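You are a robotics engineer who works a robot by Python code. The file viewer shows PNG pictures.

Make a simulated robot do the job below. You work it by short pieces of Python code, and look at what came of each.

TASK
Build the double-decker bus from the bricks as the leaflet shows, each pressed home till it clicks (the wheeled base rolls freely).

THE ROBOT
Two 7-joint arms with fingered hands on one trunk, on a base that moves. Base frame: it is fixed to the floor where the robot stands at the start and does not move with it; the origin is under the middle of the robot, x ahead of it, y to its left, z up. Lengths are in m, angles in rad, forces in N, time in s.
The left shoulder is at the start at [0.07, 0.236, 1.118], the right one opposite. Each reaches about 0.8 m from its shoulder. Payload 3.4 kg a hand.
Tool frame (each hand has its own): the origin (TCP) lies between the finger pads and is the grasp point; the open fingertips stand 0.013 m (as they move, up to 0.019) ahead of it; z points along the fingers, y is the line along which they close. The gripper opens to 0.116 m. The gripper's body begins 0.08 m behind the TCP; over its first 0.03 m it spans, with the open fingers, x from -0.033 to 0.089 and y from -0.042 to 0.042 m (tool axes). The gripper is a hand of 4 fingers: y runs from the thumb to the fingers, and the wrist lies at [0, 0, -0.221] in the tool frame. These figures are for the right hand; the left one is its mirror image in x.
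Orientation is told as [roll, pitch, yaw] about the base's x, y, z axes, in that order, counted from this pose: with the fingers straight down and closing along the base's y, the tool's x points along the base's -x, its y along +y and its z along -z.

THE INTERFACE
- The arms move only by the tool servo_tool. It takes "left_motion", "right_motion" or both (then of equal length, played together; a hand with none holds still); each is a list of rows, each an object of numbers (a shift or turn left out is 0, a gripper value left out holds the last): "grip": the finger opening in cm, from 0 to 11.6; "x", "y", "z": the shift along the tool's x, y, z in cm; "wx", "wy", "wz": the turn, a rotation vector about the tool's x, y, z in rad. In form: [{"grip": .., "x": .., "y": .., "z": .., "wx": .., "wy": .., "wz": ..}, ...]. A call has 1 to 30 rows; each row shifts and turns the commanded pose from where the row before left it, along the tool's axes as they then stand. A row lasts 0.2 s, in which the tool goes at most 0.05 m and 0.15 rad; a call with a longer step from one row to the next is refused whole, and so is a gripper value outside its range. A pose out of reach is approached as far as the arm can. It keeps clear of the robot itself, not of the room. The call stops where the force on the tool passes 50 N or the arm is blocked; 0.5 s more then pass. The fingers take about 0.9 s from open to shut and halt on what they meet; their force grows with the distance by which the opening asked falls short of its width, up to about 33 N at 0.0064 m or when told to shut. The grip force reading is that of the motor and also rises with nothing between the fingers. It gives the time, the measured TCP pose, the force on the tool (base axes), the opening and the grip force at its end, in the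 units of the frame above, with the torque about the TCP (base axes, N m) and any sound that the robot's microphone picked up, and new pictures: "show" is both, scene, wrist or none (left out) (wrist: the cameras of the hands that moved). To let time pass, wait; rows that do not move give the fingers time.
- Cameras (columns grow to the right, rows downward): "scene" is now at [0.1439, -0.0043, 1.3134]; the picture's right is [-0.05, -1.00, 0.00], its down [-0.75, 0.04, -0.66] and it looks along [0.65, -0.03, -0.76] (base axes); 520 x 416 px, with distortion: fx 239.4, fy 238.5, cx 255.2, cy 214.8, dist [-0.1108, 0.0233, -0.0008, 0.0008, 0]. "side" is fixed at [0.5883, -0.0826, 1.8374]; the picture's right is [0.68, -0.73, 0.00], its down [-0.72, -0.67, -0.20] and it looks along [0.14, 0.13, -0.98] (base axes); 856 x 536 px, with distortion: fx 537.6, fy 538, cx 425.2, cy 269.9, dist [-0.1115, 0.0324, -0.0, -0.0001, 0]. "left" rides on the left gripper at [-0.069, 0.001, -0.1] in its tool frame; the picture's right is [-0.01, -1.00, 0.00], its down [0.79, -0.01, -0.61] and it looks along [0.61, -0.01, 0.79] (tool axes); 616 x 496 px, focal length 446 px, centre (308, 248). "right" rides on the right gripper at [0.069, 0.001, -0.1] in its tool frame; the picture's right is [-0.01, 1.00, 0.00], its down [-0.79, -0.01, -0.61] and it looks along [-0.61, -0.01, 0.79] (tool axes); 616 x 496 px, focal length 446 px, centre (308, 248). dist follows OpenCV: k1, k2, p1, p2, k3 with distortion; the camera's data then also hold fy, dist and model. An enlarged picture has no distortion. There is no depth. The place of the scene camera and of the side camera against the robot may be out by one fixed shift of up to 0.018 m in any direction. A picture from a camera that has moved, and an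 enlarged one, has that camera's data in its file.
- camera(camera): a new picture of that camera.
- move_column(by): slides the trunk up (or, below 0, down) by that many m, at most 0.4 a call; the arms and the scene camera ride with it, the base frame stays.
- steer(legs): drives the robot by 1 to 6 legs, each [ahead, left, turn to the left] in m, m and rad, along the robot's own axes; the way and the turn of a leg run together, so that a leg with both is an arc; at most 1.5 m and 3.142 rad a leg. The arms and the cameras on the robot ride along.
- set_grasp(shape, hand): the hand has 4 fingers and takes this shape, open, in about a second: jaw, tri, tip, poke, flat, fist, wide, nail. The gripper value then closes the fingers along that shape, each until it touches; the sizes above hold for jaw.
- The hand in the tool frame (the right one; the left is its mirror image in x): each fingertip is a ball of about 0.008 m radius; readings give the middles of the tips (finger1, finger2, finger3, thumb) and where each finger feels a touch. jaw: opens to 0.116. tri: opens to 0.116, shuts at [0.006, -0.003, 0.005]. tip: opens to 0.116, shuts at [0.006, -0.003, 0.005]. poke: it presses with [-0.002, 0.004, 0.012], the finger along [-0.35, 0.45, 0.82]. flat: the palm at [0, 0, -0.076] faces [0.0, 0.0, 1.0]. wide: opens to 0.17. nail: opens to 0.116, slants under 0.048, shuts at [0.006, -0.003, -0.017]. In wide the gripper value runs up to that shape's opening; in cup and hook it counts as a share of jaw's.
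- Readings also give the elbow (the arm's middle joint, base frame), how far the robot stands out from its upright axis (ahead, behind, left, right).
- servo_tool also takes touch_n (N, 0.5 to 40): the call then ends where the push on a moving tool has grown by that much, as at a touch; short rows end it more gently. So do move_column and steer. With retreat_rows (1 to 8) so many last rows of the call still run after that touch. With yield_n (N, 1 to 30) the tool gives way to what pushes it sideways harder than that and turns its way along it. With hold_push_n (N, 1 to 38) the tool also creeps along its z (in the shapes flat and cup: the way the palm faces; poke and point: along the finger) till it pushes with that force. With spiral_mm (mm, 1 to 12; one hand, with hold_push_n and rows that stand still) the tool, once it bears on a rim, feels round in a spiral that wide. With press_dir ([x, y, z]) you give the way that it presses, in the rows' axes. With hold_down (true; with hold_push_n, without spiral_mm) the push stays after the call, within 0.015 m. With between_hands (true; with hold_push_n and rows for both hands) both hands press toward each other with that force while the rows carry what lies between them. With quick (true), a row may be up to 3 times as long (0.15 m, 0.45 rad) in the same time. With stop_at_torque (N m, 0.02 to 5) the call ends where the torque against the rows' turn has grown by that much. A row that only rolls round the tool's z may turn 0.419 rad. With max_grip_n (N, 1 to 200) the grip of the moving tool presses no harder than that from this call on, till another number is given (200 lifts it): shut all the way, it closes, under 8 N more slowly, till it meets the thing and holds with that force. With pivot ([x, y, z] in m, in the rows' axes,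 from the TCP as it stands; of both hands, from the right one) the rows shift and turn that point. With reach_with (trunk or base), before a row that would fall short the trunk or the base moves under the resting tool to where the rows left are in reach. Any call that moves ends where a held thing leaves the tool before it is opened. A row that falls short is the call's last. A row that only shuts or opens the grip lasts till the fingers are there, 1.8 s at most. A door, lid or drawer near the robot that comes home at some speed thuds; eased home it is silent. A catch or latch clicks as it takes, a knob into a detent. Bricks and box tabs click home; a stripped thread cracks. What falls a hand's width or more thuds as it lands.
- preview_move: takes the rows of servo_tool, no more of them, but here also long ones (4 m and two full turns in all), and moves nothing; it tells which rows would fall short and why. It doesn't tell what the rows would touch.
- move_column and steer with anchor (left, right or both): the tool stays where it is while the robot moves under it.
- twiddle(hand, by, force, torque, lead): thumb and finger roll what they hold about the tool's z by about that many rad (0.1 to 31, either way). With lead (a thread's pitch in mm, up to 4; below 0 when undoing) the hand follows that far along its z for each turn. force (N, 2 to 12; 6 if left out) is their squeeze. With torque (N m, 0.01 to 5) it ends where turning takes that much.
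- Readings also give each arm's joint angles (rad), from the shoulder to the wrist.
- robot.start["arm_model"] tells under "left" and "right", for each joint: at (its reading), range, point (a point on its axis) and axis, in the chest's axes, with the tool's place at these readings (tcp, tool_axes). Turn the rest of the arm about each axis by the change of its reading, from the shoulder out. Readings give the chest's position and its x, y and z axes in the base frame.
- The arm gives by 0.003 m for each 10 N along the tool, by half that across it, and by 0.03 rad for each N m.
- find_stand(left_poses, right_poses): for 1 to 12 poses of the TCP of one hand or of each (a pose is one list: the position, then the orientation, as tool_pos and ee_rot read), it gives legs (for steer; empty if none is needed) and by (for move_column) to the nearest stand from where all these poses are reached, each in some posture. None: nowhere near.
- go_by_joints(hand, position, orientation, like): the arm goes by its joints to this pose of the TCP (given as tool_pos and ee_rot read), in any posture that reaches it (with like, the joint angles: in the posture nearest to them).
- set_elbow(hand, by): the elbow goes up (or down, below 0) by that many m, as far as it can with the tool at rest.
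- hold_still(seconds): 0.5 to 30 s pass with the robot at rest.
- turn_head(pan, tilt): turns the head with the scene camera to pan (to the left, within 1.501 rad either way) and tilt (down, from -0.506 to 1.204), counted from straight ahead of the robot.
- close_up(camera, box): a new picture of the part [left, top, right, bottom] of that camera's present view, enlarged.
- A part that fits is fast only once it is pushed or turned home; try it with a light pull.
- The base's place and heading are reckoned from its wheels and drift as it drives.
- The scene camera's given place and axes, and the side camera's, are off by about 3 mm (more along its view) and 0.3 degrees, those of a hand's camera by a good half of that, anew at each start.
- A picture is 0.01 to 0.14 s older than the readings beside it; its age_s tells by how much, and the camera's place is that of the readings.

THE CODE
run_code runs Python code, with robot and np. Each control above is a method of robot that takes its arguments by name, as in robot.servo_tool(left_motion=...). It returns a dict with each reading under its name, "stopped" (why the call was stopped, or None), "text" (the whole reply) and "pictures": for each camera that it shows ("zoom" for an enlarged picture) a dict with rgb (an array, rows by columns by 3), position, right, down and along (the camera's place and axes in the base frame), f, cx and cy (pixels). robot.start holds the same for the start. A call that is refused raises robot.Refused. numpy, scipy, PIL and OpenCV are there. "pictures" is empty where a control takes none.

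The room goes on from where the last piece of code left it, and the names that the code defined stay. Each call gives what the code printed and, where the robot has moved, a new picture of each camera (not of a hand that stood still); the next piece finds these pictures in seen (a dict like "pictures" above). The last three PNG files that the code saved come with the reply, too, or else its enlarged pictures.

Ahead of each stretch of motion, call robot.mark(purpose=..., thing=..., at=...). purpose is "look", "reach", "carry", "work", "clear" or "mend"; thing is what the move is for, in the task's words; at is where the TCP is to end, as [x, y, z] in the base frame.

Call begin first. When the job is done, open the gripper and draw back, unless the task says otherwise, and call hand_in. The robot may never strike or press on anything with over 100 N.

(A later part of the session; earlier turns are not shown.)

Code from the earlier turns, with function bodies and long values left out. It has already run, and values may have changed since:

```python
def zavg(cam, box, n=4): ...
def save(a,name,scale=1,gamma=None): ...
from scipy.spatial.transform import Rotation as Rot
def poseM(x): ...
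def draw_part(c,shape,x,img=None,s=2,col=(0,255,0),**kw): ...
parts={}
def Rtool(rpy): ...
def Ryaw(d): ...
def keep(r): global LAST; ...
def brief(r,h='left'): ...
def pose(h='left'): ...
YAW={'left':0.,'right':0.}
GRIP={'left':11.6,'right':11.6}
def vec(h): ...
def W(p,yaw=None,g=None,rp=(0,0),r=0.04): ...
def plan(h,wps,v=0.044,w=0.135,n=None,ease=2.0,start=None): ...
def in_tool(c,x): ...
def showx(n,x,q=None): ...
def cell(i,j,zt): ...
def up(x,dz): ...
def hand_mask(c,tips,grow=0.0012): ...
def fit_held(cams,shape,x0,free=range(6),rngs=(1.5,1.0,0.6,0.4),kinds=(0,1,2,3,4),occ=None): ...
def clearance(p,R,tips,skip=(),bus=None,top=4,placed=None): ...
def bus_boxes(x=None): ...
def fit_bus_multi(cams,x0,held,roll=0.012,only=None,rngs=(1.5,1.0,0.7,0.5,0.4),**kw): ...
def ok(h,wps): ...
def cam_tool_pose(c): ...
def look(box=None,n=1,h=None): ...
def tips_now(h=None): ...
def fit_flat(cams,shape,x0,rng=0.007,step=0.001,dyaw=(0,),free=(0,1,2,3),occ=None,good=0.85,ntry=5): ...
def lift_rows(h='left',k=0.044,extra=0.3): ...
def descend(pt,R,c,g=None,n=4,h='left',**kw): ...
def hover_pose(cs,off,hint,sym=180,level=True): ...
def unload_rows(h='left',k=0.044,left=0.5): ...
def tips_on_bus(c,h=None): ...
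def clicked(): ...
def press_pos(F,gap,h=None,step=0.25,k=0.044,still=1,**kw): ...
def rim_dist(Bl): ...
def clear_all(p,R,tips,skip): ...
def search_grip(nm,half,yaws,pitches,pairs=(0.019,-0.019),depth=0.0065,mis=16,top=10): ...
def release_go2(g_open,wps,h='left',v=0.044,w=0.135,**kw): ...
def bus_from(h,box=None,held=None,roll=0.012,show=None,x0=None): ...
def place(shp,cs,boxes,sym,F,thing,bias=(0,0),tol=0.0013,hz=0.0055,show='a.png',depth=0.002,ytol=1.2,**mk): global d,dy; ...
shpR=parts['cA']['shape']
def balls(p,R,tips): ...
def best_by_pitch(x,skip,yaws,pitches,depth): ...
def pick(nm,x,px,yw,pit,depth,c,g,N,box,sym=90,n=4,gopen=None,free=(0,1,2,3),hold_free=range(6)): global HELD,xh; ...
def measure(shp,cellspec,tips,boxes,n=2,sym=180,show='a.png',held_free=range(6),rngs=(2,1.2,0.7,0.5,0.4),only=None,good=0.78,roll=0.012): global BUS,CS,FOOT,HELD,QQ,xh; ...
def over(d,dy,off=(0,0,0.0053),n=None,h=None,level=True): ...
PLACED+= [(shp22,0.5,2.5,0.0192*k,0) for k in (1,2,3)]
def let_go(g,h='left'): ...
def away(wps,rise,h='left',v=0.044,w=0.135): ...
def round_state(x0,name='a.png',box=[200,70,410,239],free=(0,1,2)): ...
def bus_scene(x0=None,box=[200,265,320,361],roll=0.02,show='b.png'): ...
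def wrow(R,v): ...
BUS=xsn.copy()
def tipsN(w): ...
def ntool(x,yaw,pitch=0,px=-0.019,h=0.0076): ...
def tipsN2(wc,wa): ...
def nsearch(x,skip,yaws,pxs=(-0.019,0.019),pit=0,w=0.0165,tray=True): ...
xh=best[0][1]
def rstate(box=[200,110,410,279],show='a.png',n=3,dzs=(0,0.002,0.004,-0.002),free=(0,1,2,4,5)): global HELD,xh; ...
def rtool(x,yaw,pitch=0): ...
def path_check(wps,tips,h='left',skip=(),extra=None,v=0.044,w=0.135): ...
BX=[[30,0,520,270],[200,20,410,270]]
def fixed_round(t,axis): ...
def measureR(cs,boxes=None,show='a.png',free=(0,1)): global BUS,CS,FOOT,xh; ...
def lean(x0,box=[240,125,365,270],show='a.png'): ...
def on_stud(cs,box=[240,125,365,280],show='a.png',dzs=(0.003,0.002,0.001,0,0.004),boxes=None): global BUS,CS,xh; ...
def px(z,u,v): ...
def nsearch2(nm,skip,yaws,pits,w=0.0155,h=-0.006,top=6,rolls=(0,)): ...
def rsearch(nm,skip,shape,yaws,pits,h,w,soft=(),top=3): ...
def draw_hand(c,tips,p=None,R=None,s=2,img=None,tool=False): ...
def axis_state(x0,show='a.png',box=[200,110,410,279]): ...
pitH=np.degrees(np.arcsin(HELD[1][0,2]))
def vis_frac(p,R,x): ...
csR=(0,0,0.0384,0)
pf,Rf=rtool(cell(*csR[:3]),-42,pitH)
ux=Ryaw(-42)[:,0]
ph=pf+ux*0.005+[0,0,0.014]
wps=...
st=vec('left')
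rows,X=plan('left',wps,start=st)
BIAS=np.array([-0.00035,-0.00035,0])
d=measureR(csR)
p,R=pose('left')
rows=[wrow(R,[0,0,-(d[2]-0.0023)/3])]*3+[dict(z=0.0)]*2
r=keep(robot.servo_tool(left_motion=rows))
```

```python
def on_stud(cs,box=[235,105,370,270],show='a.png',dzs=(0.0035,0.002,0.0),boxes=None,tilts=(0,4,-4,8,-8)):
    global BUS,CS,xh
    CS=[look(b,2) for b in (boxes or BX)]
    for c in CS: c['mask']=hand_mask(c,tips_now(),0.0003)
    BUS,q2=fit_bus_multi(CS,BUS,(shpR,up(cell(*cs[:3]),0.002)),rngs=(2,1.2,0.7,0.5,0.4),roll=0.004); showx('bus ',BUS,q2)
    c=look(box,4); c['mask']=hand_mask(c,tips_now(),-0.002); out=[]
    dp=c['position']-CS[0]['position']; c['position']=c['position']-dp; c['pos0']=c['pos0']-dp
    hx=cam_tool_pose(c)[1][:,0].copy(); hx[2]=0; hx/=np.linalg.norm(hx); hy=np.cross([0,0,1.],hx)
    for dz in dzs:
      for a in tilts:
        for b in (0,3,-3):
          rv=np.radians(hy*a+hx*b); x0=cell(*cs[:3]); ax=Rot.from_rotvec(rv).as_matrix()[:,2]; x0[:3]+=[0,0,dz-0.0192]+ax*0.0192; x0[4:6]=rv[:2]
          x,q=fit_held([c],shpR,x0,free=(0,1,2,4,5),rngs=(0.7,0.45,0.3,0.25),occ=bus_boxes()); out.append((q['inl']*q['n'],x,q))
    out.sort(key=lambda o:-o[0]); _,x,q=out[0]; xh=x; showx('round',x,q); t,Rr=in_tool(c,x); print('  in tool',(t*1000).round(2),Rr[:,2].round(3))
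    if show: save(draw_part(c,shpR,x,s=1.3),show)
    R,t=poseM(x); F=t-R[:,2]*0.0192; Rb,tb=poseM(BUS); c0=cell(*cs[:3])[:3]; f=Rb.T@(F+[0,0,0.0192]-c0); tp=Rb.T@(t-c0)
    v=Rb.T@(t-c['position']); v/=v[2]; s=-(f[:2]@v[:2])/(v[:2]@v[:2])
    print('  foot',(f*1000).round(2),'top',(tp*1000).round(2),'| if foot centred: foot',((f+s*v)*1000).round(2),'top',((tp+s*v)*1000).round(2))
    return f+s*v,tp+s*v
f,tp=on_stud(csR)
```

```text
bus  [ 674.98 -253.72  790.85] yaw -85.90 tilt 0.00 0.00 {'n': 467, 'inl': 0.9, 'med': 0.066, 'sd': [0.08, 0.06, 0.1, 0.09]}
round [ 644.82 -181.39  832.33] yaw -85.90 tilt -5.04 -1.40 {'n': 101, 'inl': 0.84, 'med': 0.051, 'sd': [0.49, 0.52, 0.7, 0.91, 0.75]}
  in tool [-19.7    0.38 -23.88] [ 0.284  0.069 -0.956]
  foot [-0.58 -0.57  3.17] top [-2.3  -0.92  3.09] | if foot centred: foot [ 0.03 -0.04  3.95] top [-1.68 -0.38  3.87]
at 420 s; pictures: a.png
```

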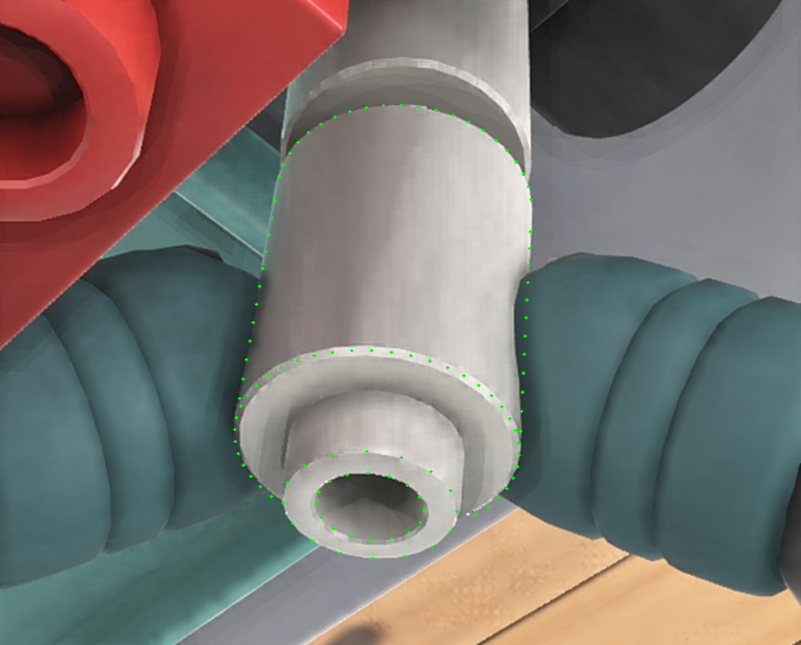

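```python
Rb,_=poseM(BUS); p,R=pose('left'); lat=-Rb@np.r_[(tp-f)[:2]*0.68,0]
rows=[wrow(R,lat*0.6+[0,0,-0.0002]),wrow(R,lat*0.4+[0,0,-0.0004]),wrow(R,[0,0,-0.0005]),dict(z=0.0),dict(z=0.0)]
r=keep(robot.servo_tool(left_motion=rows)); brief(r)
f,tp=on_stud(csR)
```

```text
t 421.5 p [ 0.6272 -0.1668  0.8125] rpy [  1.26  12.09 -41.83] F [0.0, 0.4, 2.6] M [-0.08, 0.0, 0.0] w 0.0082 g 0.6 | None ['left_mean force: [0.28, 0.35, 1.82]', 'left_touch: [[-0.0197, 0.0082, -0.0164], -, -, [-0.0205, -0.0066, -0.0182]]', "left joints allow a turn about the tool's z of: [2.269, -4.014]"]
bus  [ 674.45 -254.81  791.81] yaw -85.88 tilt 0.00 0.00 {'n': 470, 'inl': 0.91, 'med': 0.055, 'sd': [0.07, 0.06, 0.09, 0.09]}
round [ 644.86 -183.55  832.28] yaw -85.88 tilt -1.33 0.64 {'n': 99, 'inl': 0.92, 'med': 0.048, 'sd': [0.49, 0.51, 0.63, 0.9, 0.82]}
  in tool [-19.7    0.47 -23.97] [ 0.215  0.046 -0.976]
  foot [-0.77 -0.64  2.08] top [-1.2  -0.39  2.07] | if foot centred: foot [-0.02  0.02  3.05] top [-0.45  0.27  3.05]
at 421 s; pictures: scene, side, a.png
```

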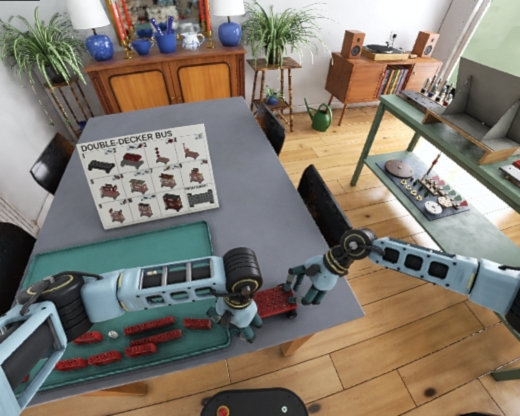

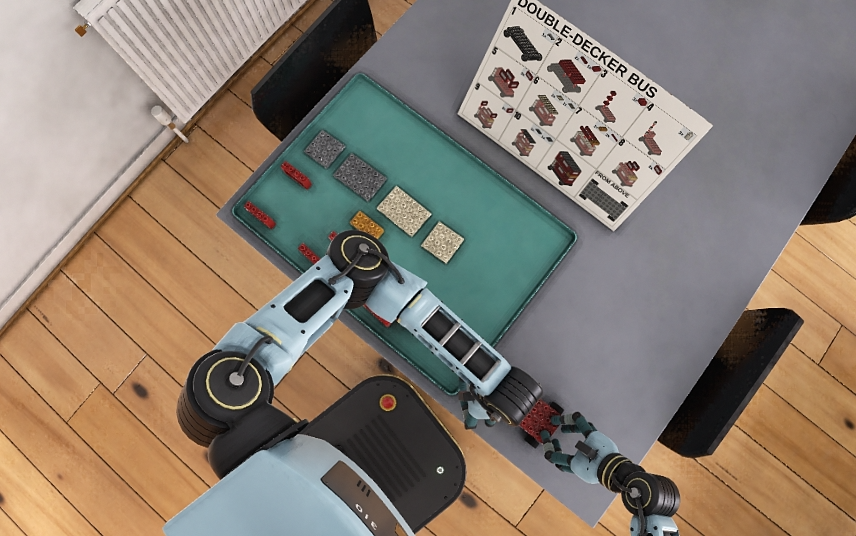

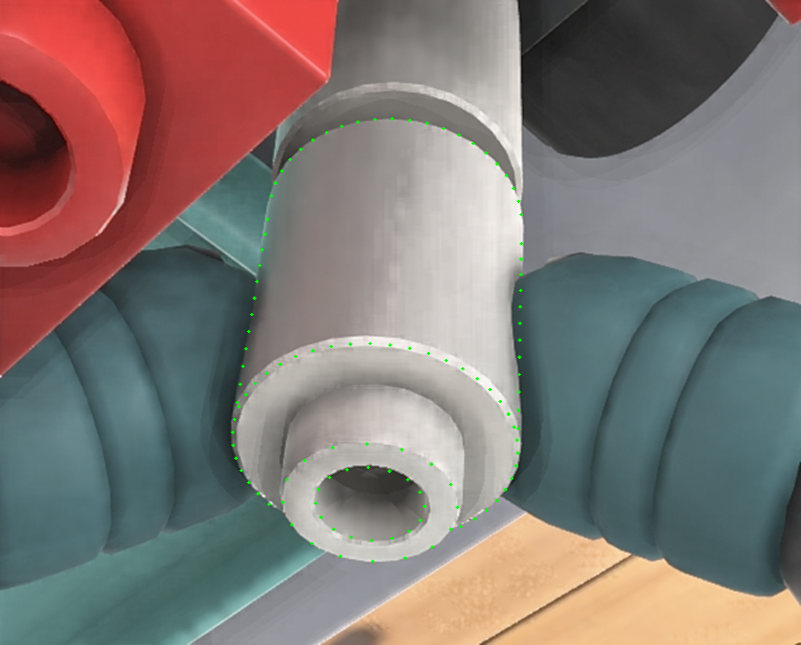

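```python
r=let_go(1.6)
f,tp=on_stud(csR)
```

```text
t 422.5 p [ 0.628  -0.167   0.8129] rpy [  1.26  12.09 -41.83] F [0.4, 0.5, 0.3] M [-0.06, 0.0, 0.0] w 0.0153 g 0.0 | None ["left joints allow a turn about the tool's z of: [2.269, -4.014]"]
   rows 2 tips [[-0.0182, 0.0155, -0.017], [0.0192, 0.0145, -0.0182], [0.0191, -0.0148, -0.0186], [-0.0194, -0.0154, -0.0162]] touch None
bus  [ 674.93 -253.83  790.35] yaw -85.98 tilt 0.00 0.00 {'n': 479, 'inl': 0.91, 'med': 0.059, 'sd': [0.08, 0.06, 0.09, 0.09]}
round [ 646.45 -183.97  831.92] yaw -85.98 tilt 1.71 2.48 {'n': 131, 'inl': 0.95, 'med': 0.054, 'sd': [0.33, 0.33, 0.49, 0.54, 0.54]}
  in tool [-20.46   0.41 -24.53] [ 0.159  0.027 -0.987]
  foot [-0.32 -0.3   3.2 ] top [0.31 0.49 3.18] | if foot centred: foot [ 0.01 -0.01  3.63] top [0.64 0.78 3.6 ]
at 422 s; pictures: scene, left, side, a.png
```

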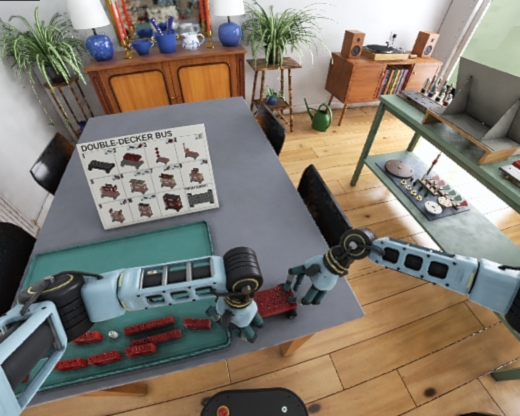

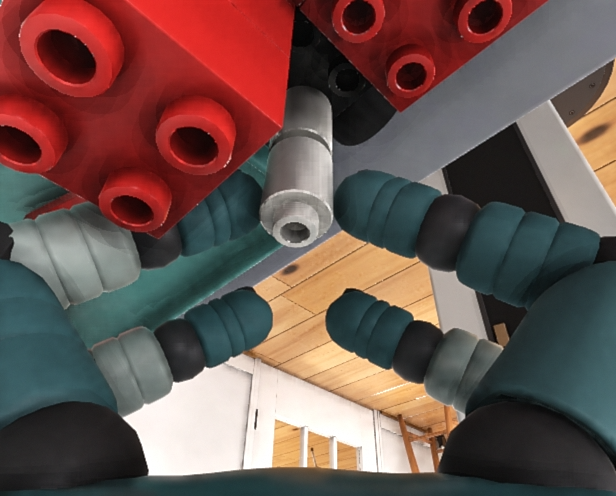

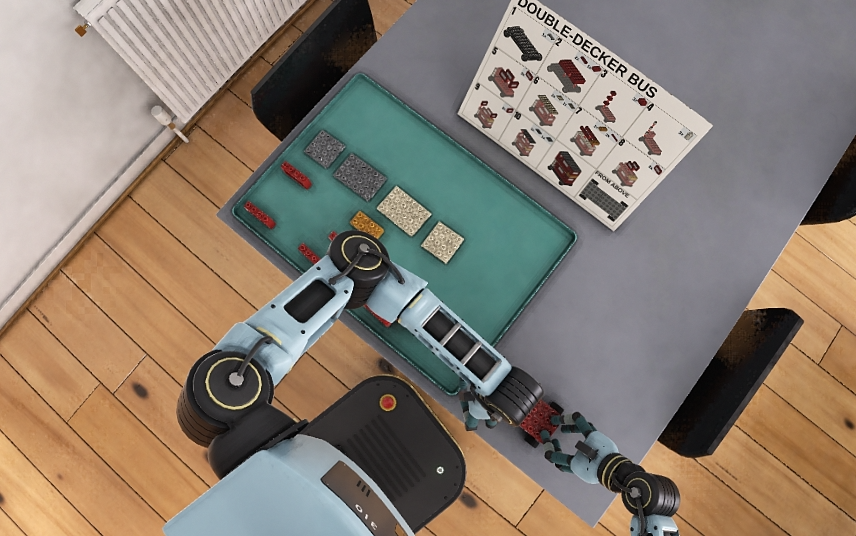

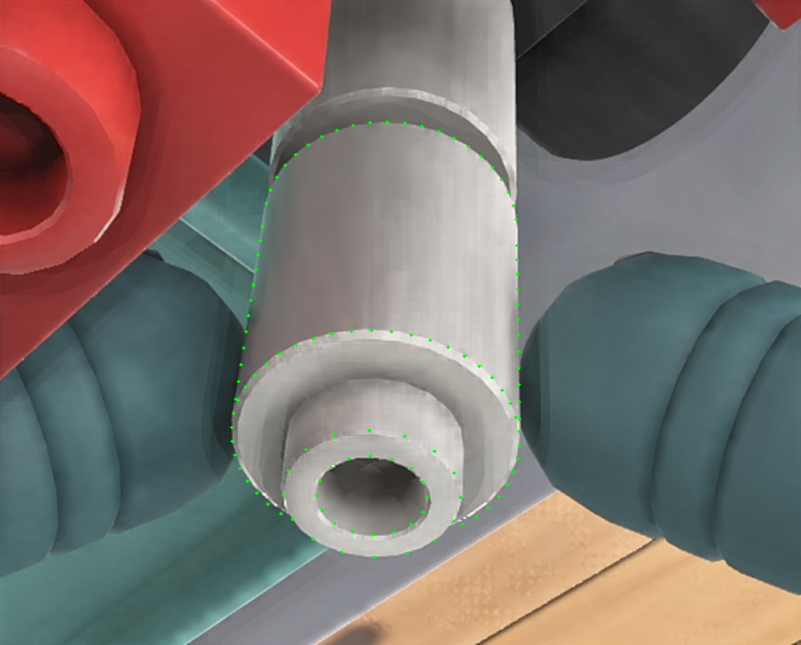

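```python
def to_top(cs,tp,yaw,gap=0.0133,g=2.0,n=5):
    Rb,_=poseM(BUS); top=cell(*cs[:3])[:3]+Rb@np.r_[tp[:2]*0.5,tp[2]]
    pc,Rc=cam_tool_pose(CS[0]); T=np.array([-0.019,-0.0003,-0.0176]); a=pc+Rc@T; b=top+[0,0,gap]; Rt=Ryaw(yaw)
    rv=Rot.from_matrix(Rt@Rc.T).as_rotvec(); S=(1-np.cos(np.linspace(0,np.pi,n+1)))/2; rows=[]; Pk,Rk=pc,Rc
    for s in S[1:]:
        Rn=Rot.from_rotvec(rv*s).as_matrix()@Rc; Pn=a+(b-a)*s-Rn@T
        row=wrow(Rk,Pn-Pk); row.update(zip(('wx','wy','wz'),map(float,Rot.from_matrix(Rk.T@Rn).as_rotvec()))); rows.append(row); Pk,Rk=Pn,Rn
    if g: rows[0]['grip']=g; GRIP['left']=g
    r=keep(robot.servo_tool(left_motion=rows)); YAW['left']=yaw; brief(r)
to_top(csR,tp,-42)
f,tp=on_stud(csR,box=[230,90,370,240])
```

```text
t 424.0 p [ 0.6335 -0.1687  0.8291] rpy [  0.06  -0.06 -42.11] F [0.2, -0.4, 0.7] M [0.0, 0.0, -0.01] w 0.0199 g 0.0 | None ["left joints allow a turn about the tool's z of: [2.443, -4.189]"]
bus  [ 674.96 -253.73  791.74] yaw -85.95 tilt 0.00 0.00 {'n': 668, 'inl': 0.87, 'med': 0.099, 'sd': [0.07, 0.04, 0.12, 0.07]}
round [ 646.58 -183.94  833.48] yaw -85.95 tilt -0.15 0.36 {'n': 142, 'inl': 0.99, 'med': 0.043, 'sd': [0.23, 0.23, 0.64, 0.54, 0.54]}
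  in tool [-19.43  -0.21  -3.59] [-0.007  0.01  -1.   ]
  foot [0.42 0.49 3.34] top [0.38 0.62 3.34] | if foot centred: foot [-0.06  0.06  2.12] top [-0.1   0.19  2.12]
at 424 s; pictures: scene, left, side, a.png
```

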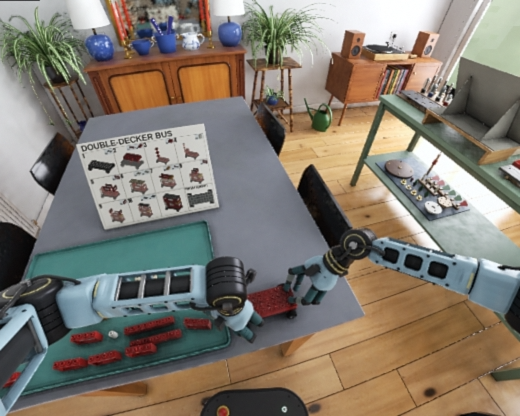

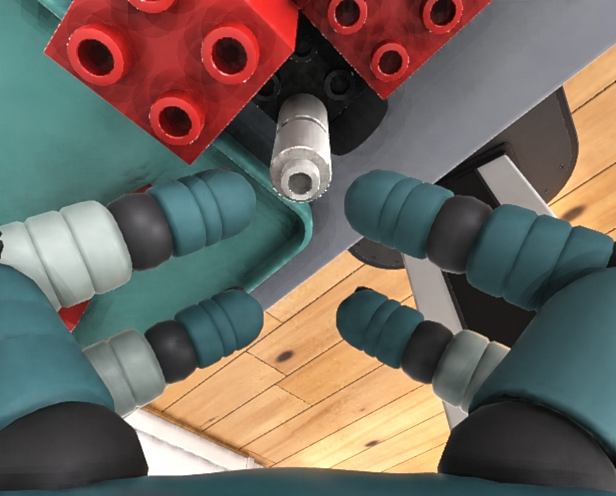

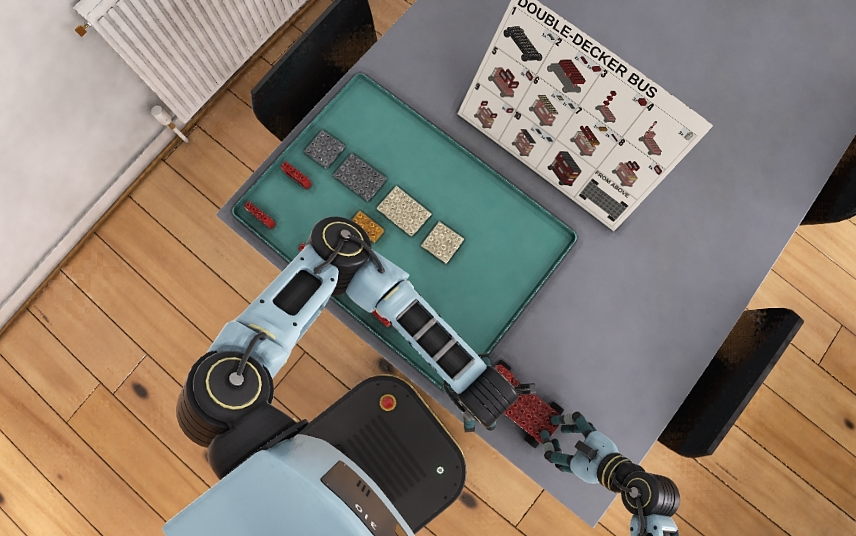

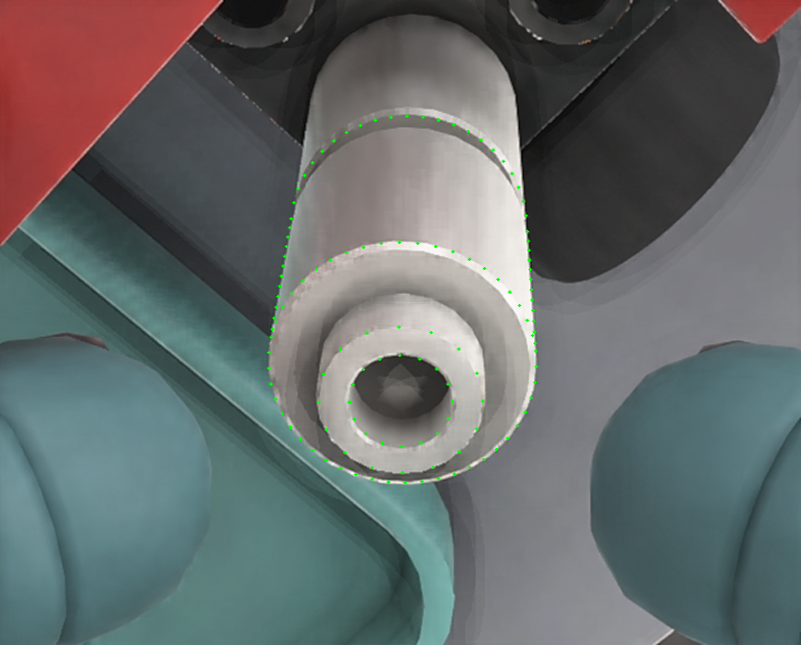

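```python
def top_press(total):
    p,R=pose('left'); fr=np.array([2,2,1.5,1.3,1.3,1.3,1.2]); fr=fr/fr.sum()*total
    rows=[dict(grip=0.45)]+[wrow(R,[0,0,-v]) for v in fr]+[dict(z=0.0)]*2
    r=keep(robot.servo_tool(left_motion=rows,max_grip_n=8)); GRIP['left']=0.45; brief(r); print(clicked(),tips_now())
top_press(0.0108)
c=look([230,90,370,240],3); save(c,'a.png',1.3)
```

```text
t 426.7 p [ 0.6334 -0.1723  0.8207] rpy [ -0.06  -0.29 -42.  ] F [-0.1, -0.6, 6.6] M [-0.14, -0.08, 0.0] w 0.0051 g 0.1 | None ['left_mean force: [-0.03, -1.62, 6.34]', 'left_touch: [[-0.0176, 0.0077, -0.0095], -, -, [-0.0222, -0.0072, -0.0094]]', "left joints allow a turn about the tool's z of: [2.618, -4.189]"]
False [[-0.0192, 0.0103, -0.0175], [0.0192, 0.0111, -0.0172], [0.0185, -0.0113, -0.0167], [-0.0189, -0.0105, -0.0169]]
at 427 s; pictures: scene, left, side, a.png
```

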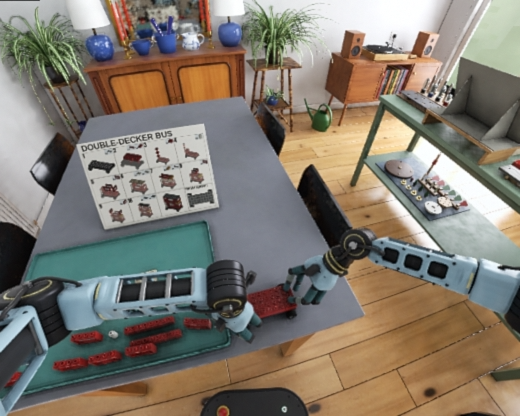

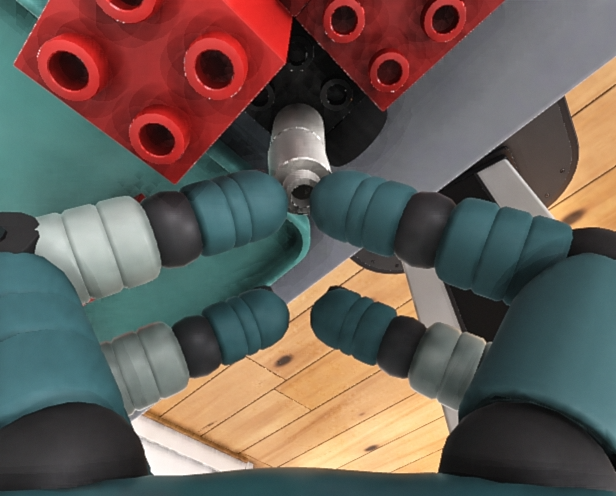

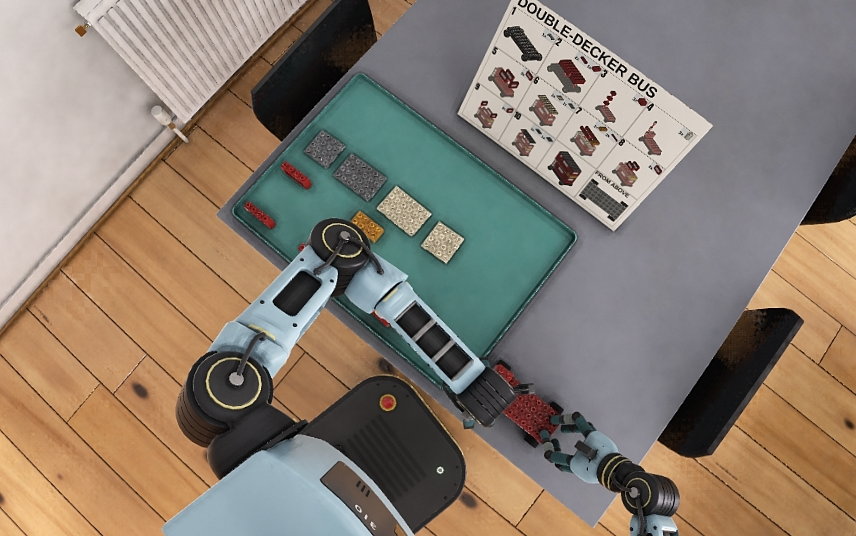

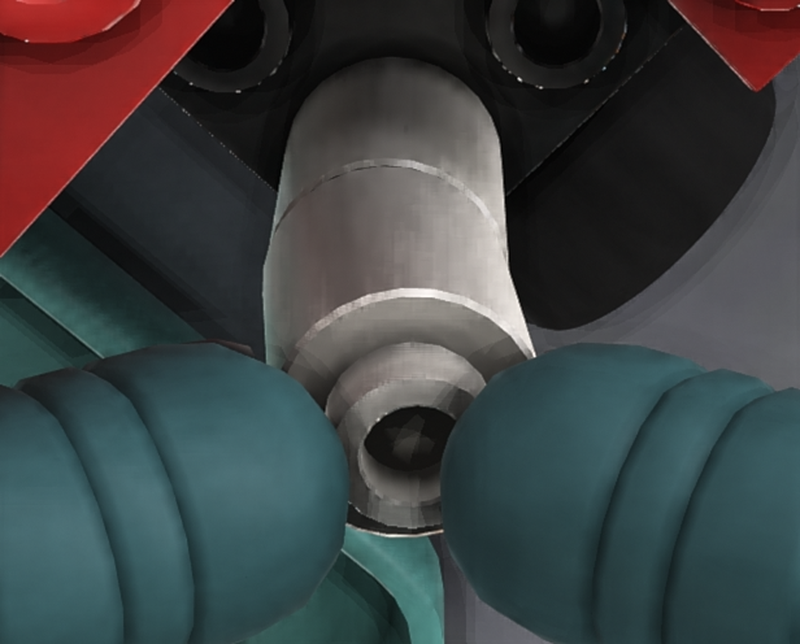

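```python
f,tp=on_stud(csR,box=[230,90,370,240],dzs=(0.003,0.0015),tilts=(0,4,-4,8))
print(tips_on_bus(CS[0]))
z=look([150,130,450,372],3,h='right'); save(z['rgb'][::-1,::-1].copy(),'b.png',1.3,gamma=0.8)
```

```text
bus  [ 675.43 -253.5   792.65] yaw -86.10 tilt 0.00 0.00 {'n': 685, 'inl': 0.87, 'med': 0.09, 'sd': [0.07, 0.04, 0.1, 0.06]}
round [ 646.04 -184.87  832.08] yaw -86.10 tilt 4.97 -2.34 {'n': 96, 'inl': 0.76, 'med': 0.034, 'sd': [0.28, 0.27, 0.69, 0.76, 0.65]}
  in tool [-19.31  -0.66  -9.46] [-0.035 -0.092 -0.995]
  foot [-0.07  0.24  1.13] top [ 1.53 -0.66  1.04] | if foot centred: foot [-0.15  0.16  0.93] top [ 1.45 -0.73  0.84]
[[-0.39  0.45 47.47]
 [-2.15 -1.18 46.87]
 [-1.15 -2.16 46.39]
 [ 0.5  -0.5  46.87]]
at 427 s; pictures: a.png, b.png
```

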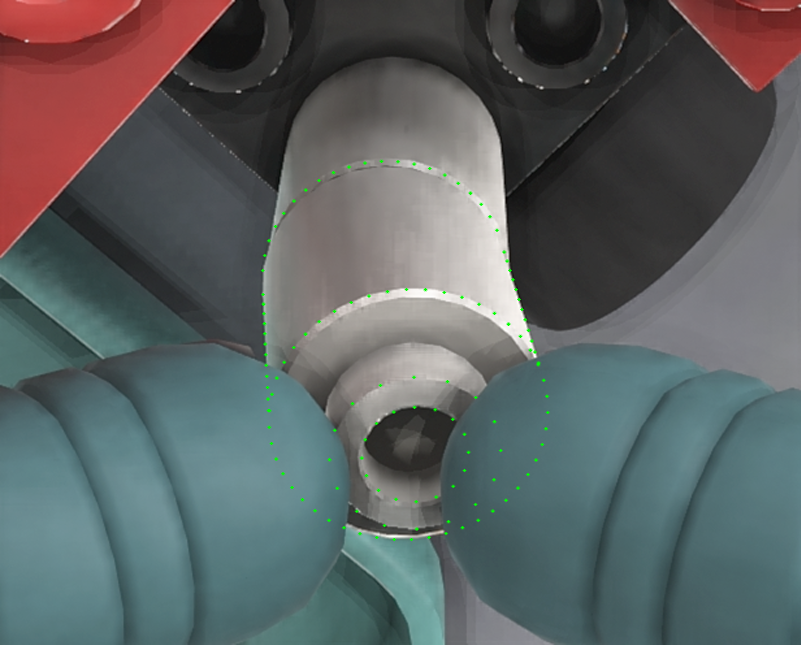

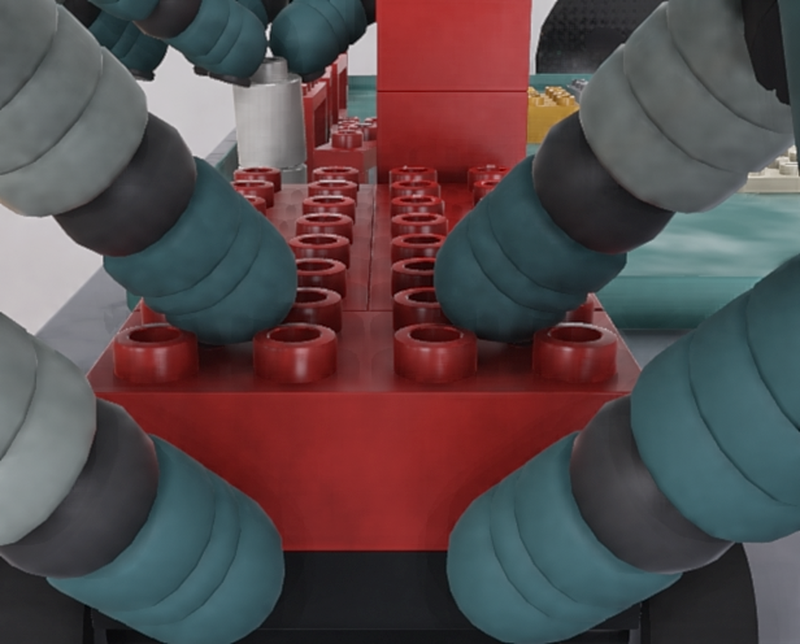

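```python
Rb,_=poseM(BUS); p,R=pose('left'); lat=-Rb@np.r_[(tp-f)[:2]*1.1,0]
rows=[wrow(R,lat*0.4),wrow(R,lat*0.35+[0,0,-0.0004]),wrow(R,lat*0.25+[0,0,-0.0006]),dict(z=0.0),dict(z=0.0)]
r=keep(robot.servo_tool(left_motion=rows)); brief(r); print(clicked())
f,tp=on_stud(csR,box=[230,90,370,240],dzs=(0.001,0.0),tilts=(0,3,-3))
```

```text
t 428.3 p [ 0.6332 -0.1696  0.8211] rpy [ -0.11  -0.52 -42.28] F [-1.5, -0.2, 9.7] M [-0.12, -0.08, -0.05] w 0.0044 g 0.1 | None ['left_mean force: [-1.82, -0.65, 9.96]', 'left_touch: [[-0.0189, 0.0071, -0.0076], -, -, [-0.0146, -0.0064, -0.01]]', "left joints allow a turn about the tool's z of: [2.443, -4.189]", 'heard: click']
True
bus  [ 674.94 -252.7   790.78] yaw -85.94 tilt 0.00 0.00 {'n': 673, 'inl': 0.77, 'med': 0.099, 'sd': [0.08, 0.04, 0.11, 0.07]}
round [ 645.92 -182.49  828.88] yaw -85.94 tilt -0.86 -1.29 {'n': 83, 'inl': 0.79, 'med': 0.03, 'sd': [0.32, 0.31, 0.88, 1.0, 1.04]}
  in tool [-18.8   -0.64  -7.45] [ 0.015 -0.005 -1.   ]
  foot [ 0.23  0.44 -0.29] top [-0.09  0.03 -0.3 ] | if foot centred: foot [-0.11  0.12 -1.15] top [-0.43 -0.29 -1.15]
at 428 s; pictures: scene, side, a.png
```

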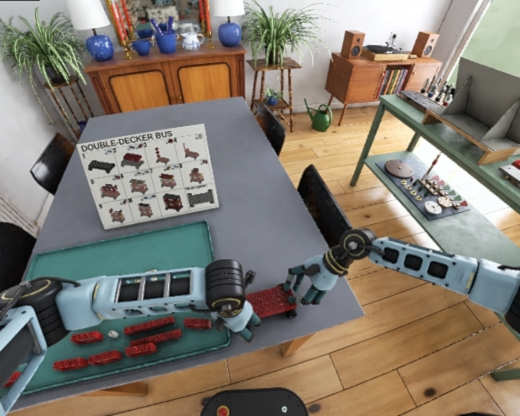

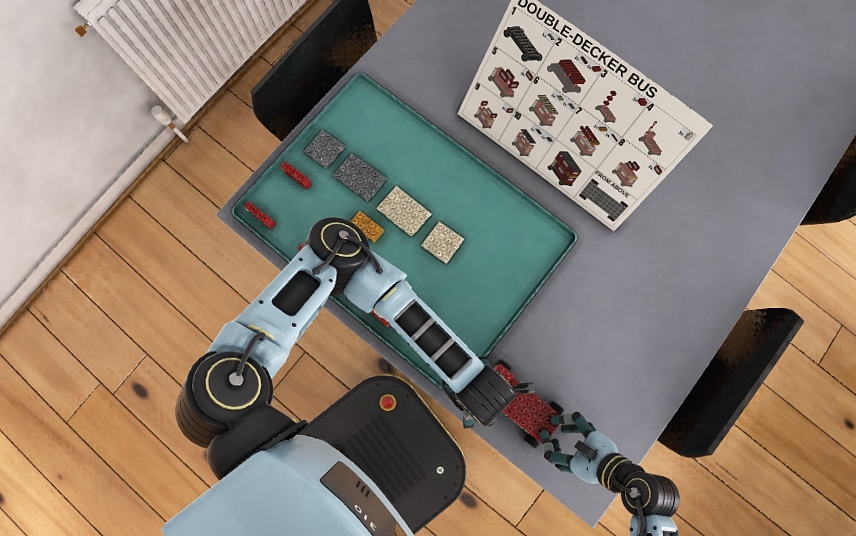

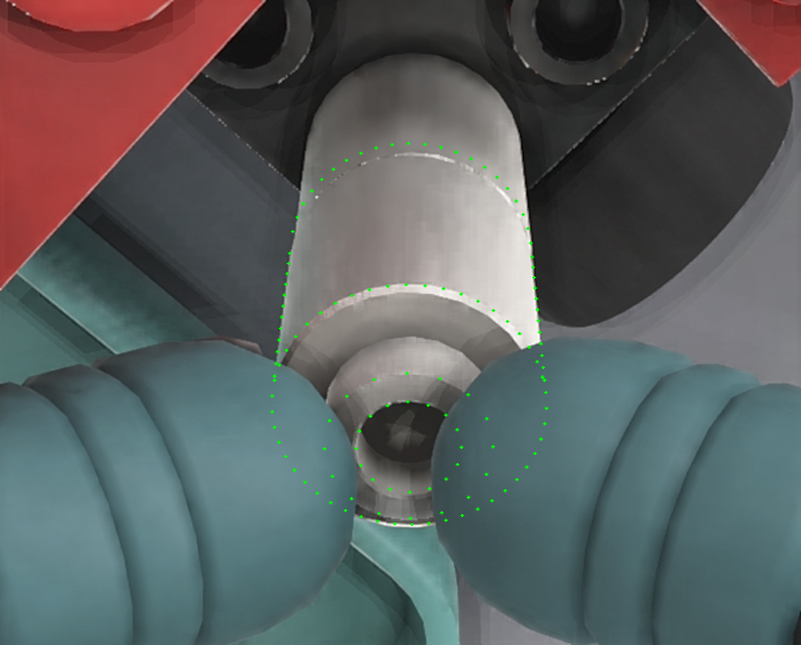

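```python
PLACED.append((shpR,0,0,0.0384,0))
z=zavg('scene',[60,290,160,370],4); save(z,'a.png',1.5,gamma=0.8)
rsearch('cC',('cC',),'nail',range(-100,215,3),(0,8,15,23,30,38),-0.005,0.0152)
for pit in (0,13,23):
    print(pit,[(yw,clearance(*ntool(cell(0,0,0.0576),yw,pit,-0.019,-0.005),tipsN(0.0155),top=1,placed=PLACED[:7])[0][0]) for yw in range(-50,70,10)])
```

```text
cC nail pitch 0 [(-1.3, 'cam', 152, (-1.3, 'l8A'), (0.3, 'y24')), (-1.3, 'away', -28, (-1.3, 'l8A'), (0.3, 'y24')), (-1.4, 'cam', 155, (-1.4, 'y24'), (-0.9, 'wC'))]
cC nail pitch 8 [(0.9, 'cam', 149, (0.9, 'l8A'), (1.1, 'wC')), (-0.4, 'cam', 152, (-0.4, 'wC'), (2.1, 'l8A')), (-0.4, 'cam', 146, (-0.4, 'l8A'), (2.6, 'wC'))]
cC nail pitch 15 [(1.2, 'cam', 146, (1.2, 'l8A'), (1.8, 'wC')), (0.3, 'cam', 149, (0.3, 'wC'), (2.7, 'l8A')), (0.0, 'cam', 143, (-0.0, 'l8A'), (2.0, 'wF'))]
cC nail pitch 23 [(0.5, 'cam', 146, (0.5, 'wC'), (1.6, 'wF')), (0.1, 'cam', 143, (0.1, 'wE'), (2.1, 'wF')), (-1.3, 'cam', 149, (-1.3, 'wC'), (1.9, 'wF'))]
cC nail pitch 30 [(-1.6, 'cam', 44, (-1.6, 'wE'), (-0.9, 'wC')), (-2.2, 'cam', 47, (-2.2, 'wE'), (0.3, 'wC')), (-2.4, 'cam', 56, (-2.4, 'wE'), (3.1, 'l8A'))]
cC nail pitch 38 [(0.9, 'cam', 59, (0.9, 'wE'), (1.2, 'wC')), (0.7, 'cam', 62, (0.7, 'wE'), (2.1, 'wC')), (0.1, 'cam', 56, (0.1, 'wC'), (0.8, 'wE'))]
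0 [(-50, -0.8), (-40, 3.4), (-30, 7.2), (-20, 10.6), (-10, 13.4), (0, 16.1), (10, 12.9), (20, 8.0), (30, 2.9), (40, -2.1), (50, -5.0), (60, -7.7)]
13 [(-50, -1.8), (-40, 2.4), (-30, 6.5), (-20, 10.2), (-10, 13.4), (0, 16.1), (10, 11.4), (20, 6.3), (30, 1.0), (40, -3.7), (50, -5.9), (60, -8.8)]
23 [(-50, -2.6), (-40, 1.7), (-30, 5.8), (-20, 9.7), (-10, 13.2), (0, 15.2), (10, 10.2), (20, 4.9), (30, -0.5), (40, -5.0), (50, -6.9), (60, -8.8)]
at 428 s; pictures: a.png
```

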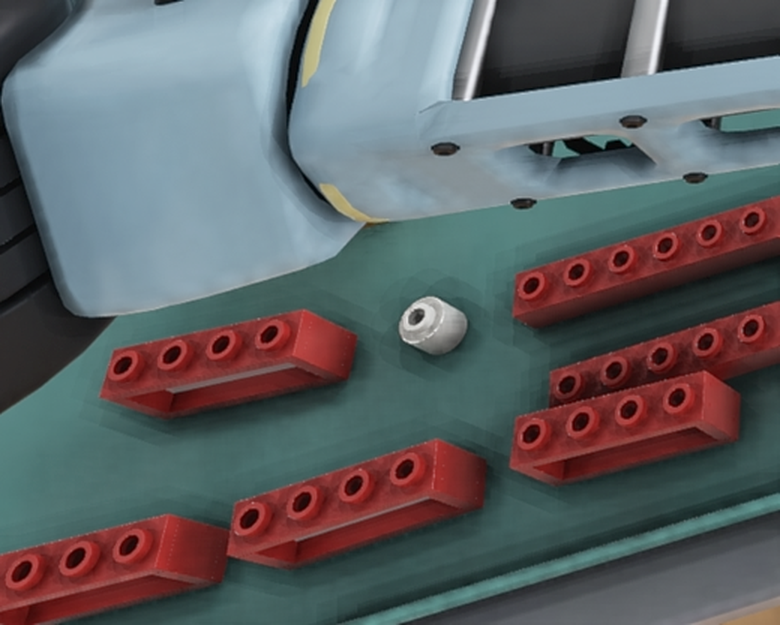

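```python
zs=dict(z); zs['position']=np.array(z['position'])+[0.0074,-0.0056,-0.0005]
dlt=px(zs,417,317)-px(zs,407,317); print(dlt); parts['cC']['x'][:2]+=dlt[:2]; xC=parts['cC']['x']; print(xC)
for pit in (8,13,18):
    for yw in (146,149,152,155):
        p,R=ntool(xC,yw,pit,-0.019,-0.0045); print(pit,yw,[(a,b) for a,b,_ in clearance(p,R,tipsN(0.015),skip=('cC',),top=5)])
```

```text
[-0.00073677 -0.00364932  0.        ]
[0.67247271 0.14740683 0.7835     0.         0.         0.        ]
8 146 [(-1.1, 'l8A'), (1.8, 'wF'), (3.7, 'wC'), (5.6, 'l8B'), (9.1, 'y24')]
8 149 [(0.0, 'l8A'), (2.0, 'wC'), (3.9, 'wF'), (5.0, 'l8B'), (7.4, 'y24')]
8 152 [(0.2, 'wC'), (1.5, 'l8A'), (4.9, 'l8B'), (6.1, 'y24'), (6.2, 'wF')]
8 155 [(-1.6, 'wC'), (0.4, 'l8A'), (5.0, 'y24'), (5.2, 'l8B'), (8.7, 'wF')]
13 146 [(0.5, 'wF'), (1.4, 'l8A'), (2.9, 'wC'), (5.8, 'l8B'), (9.7, 'wE')]
13 149 [(1.1, 'wC'), (2.3, 'wF'), (2.4, 'l8A'), (5.0, 'l8B'), (9.5, 'y24')]
13 152 [(-0.7, 'wC'), (2.4, 'l8A'), (4.5, 'wF'), (4.6, 'l8B'), (8.5, 'y24')]
13 155 [(-2.4, 'wC'), (1.0, 'l8A'), (4.5, 'l8B'), (6.9, 'wF'), (7.5, 'y24')]
18 146 [(-0.6, 'wF'), (2.0, 'wC'), (2.5, 'l8A'), (6.0, 'l8B'), (6.8, 'wE')]
18 149 [(0.2, 'wC'), (0.8, 'wF'), (3.8, 'l8A'), (4.9, 'l8B'), (9.0, 'wE')]
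18 152 [(-1.5, 'wC'), (2.8, 'wF'), (3.0, 'l8A'), (4.2, 'l8B'), (10.8, 'y24')]
18 155 [(-3.3, 'wC'), (1.5, 'l8A'), (3.9, 'l8B'), (5.1, 'wF'), (10.2, 'y24')]
at 428 s; pictures: none, as the robot has not moved
```

```python
pg,Rg=ntool(xC,148.5,11.5,-0.019,-0.0045); print(pg)
p,R=pose('left')
wps=[W(p+R[:,0]*0.025+[0,0,0.036],-30,1.0,r=0.03),W([0.70,-0.03,0.86],50,1.45,rp=(0,4),r=0.08),W(pg+[0.008,-0.02,0.062],135,1.45,rp=(0,11.5),r=0.03),W(pg+[0,0,0.036],148.5,1.45,rp=(0,11.5))]
st=vec('left'); st[2]+=0.02; rows,X=plan('left',wps,0.044,0.145,start=st); print(len(rows))
print(sorted((clearance(x[:3],Rtool(x[3:6]),tipsN(0.0152),top=1)[0][:2],k) for k,x in enumerate(X))[:3])
robot.mark(purpose='reach',thing='third white round brick',at=list(map(float,pg)))
away(wps,0.02,w=0.145)
c0=look(None,3); c0['mask']=hand_mask(c0,tips_now()); save(c0,'b.png',1.3)
```

```text
[0.69130546 0.13586611 0.7657373 ]
26
[((7.8, 'bus6'), 0), ((12.3, 'bus6'), 1), ((13.2, 'wC'), 26)]
t 435.8 p [0.6914 0.1369 0.8017] rpy [ -0.29  11.23 148.4 ] F [0.3, 0.0, 1.7] M [0.02, -0.03, -0.03] w 0.0126 g 0.0 | None ["left joints allow a turn about the tool's z of: [4.887, -1.047]"]
   err mm [ 0.09  1.03 -0.04] rows 30
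at 436 s; pictures: scene, left, side, b.png
```

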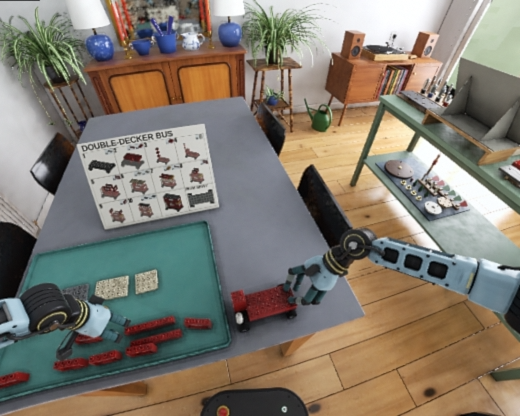

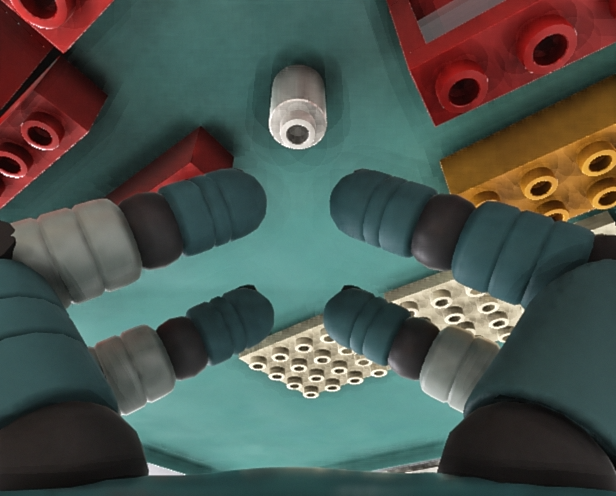

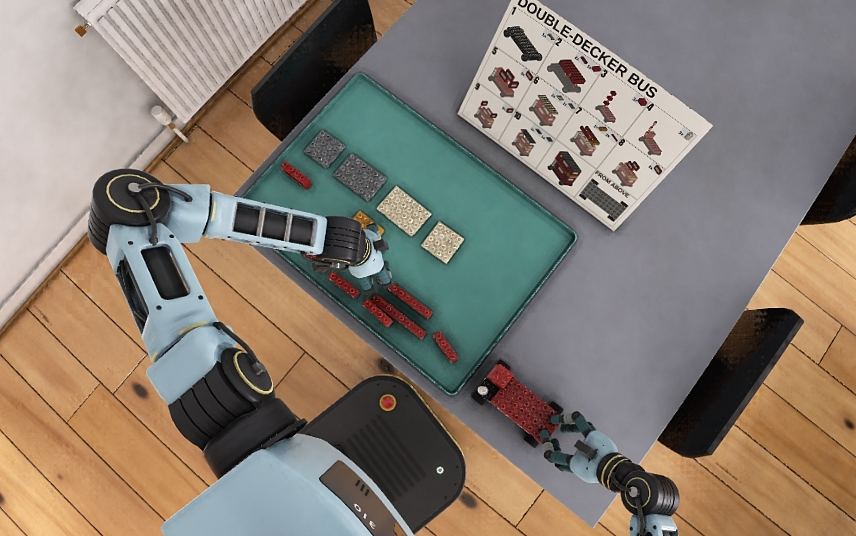

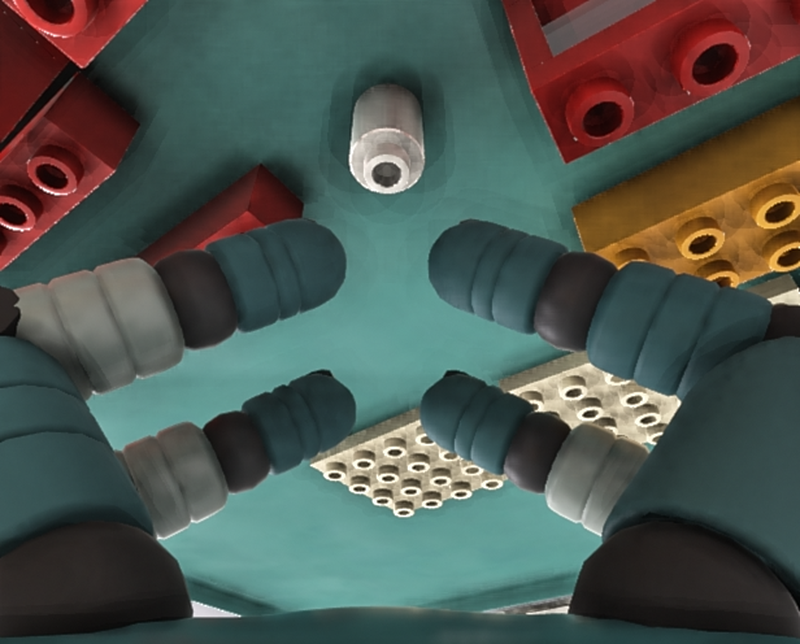

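```python
def refit(names,cams,rng=0.004,minq=0.6,show='a.png',fr=None):
    sh=[]
    for n in names:
        shp=parts[n]['shape']; f_=fr or ((0,1) if len(shp)>3 else (0,1,3))
        occ=[(parts[m]['shape'],parts[m]['x']) for m in parts if m!=n and np.linalg.norm(parts[m]['x'][:2]-parts[n]['x'][:2])<0.12]
        try: x,q=fit_flat(cams,shp,parts[n]['x'],rng=rng,free=f_,occ=occ)
        except Exception as e: print(n,'fail',e); continue
        showx(n,x,q); print('    moved',((x-parts[n]['x'])[:3]*1000).round(1))
        if q['inl']>minq and q['n']>25: parts[n]['x']=x
    im=None
    for n in names: im=draw_part(cams[0],parts[n]['shape'],parts[n]['x'],img=im,s=2)
    if show: save(im,show)
c=look([150,0,450,242],3); c['mask']=hand_mask(c,tips_now(),0.0005); c['position']=c0['position']; c['pos0']=c0['pos0']
refit(['cC'],[c],show=None)
refit(['wC','y24','l8A','l8B','wF','t44'],[c0],fr=(0,1))
xC=parts['cC']['x']
for pit in (9,12):
    for yw in (146,148,150,152):
        p,R=ntool(xC,yw,pit,-0.019,-0.005); print(pit,yw,[(a,b) for a,b,_ in clearance(p,R,tipsN(0.016),skip=('cC',),top=4)])
```

```text
cC [670.6  147.23 783.5 ] yaw 0.00 tilt 0.00 0.00 {'n': 136, 'inl': 0.9, 'med': 0.059, 'sd': [0.07, 0.06]}
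    moved [-1.9 -0.2  0. ]
wC [668.11 211.58 802.7 ] yaw -90.21 tilt 0.00 0.00 {'n': 160, 'inl': 0.76, 'med': 0.112, 'sd': [0.06, 0.06]}
    moved [-2.5 -1.2  0. ]
y24 [730.69 207.33 783.5 ] yaw -86.14 tilt 0.00 0.00 {'n': 179, 'inl': 0.82, 'med': 0.088, 'sd': [0.06, 0.06]}
    moved [-2.1 -1.3  0. ]
l8A [678.75  50.99 783.5 ] yaw -84.59 tilt 0.00 0.00 {'n': 55, 'inl': 0.98, 'med': 0.039, 'sd': [0.07, 0.12]}
    moved [-1.7 -2.6  0. ]
l8B [641.18  32.7  783.5 ] yaw -84.67 tilt 0.00 0.00 {'n': 139, 'inl': 0.84, 'med': 0.1, 'sd': [0.05, 0.09]}
    moved [-1.4 -2.5  0. ]
wF fail need at least one array to concatenate
t44 [813.84  71.54 770.7 ] yaw -83.45 tilt 0.00 0.00 {'n': 665, 'inl': 0.39, 'med': 0.274, 'sd': [0.07, 0.06]}
    moved [ 0.2 -0.6  0. ]
9 146 [(-0.9, 'wF'), (-0.6, 'l8A'), (3.7, 'wC'), (6.6, 'l8B')]
9 148 [(0.1, 'l8A'), (0.5, 'wF'), (2.6, 'wC'), (6.0, 'l8B')]
9 150 [(1.0, 'l8A'), (1.5, 'wC'), (2.0, 'wF'), (5.6, 'l8B')]
9 152 [(0.3, 'wC'), (1.8, 'l8A'), (3.6, 'wF'), (5.4, 'l8B')]
12 146 [(-1.7, 'wF'), (-0.1, 'l8A'), (3.3, 'wC'), (6.8, 'l8B')]
12 148 [(-0.5, 'wF'), (0.9, 'l8A'), (2.2, 'wC'), (6.1, 'l8B')]
12 150 [(0.9, 'wF'), (1.0, 'wC'), (2.0, 'l8A'), (5.6, 'l8B')]
12 152 [(-0.1, 'wC'), (2.5, 'wF'), (3.1, 'l8A'), (5.3, 'l8B')]
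at 436 s; pictures: a.png
```

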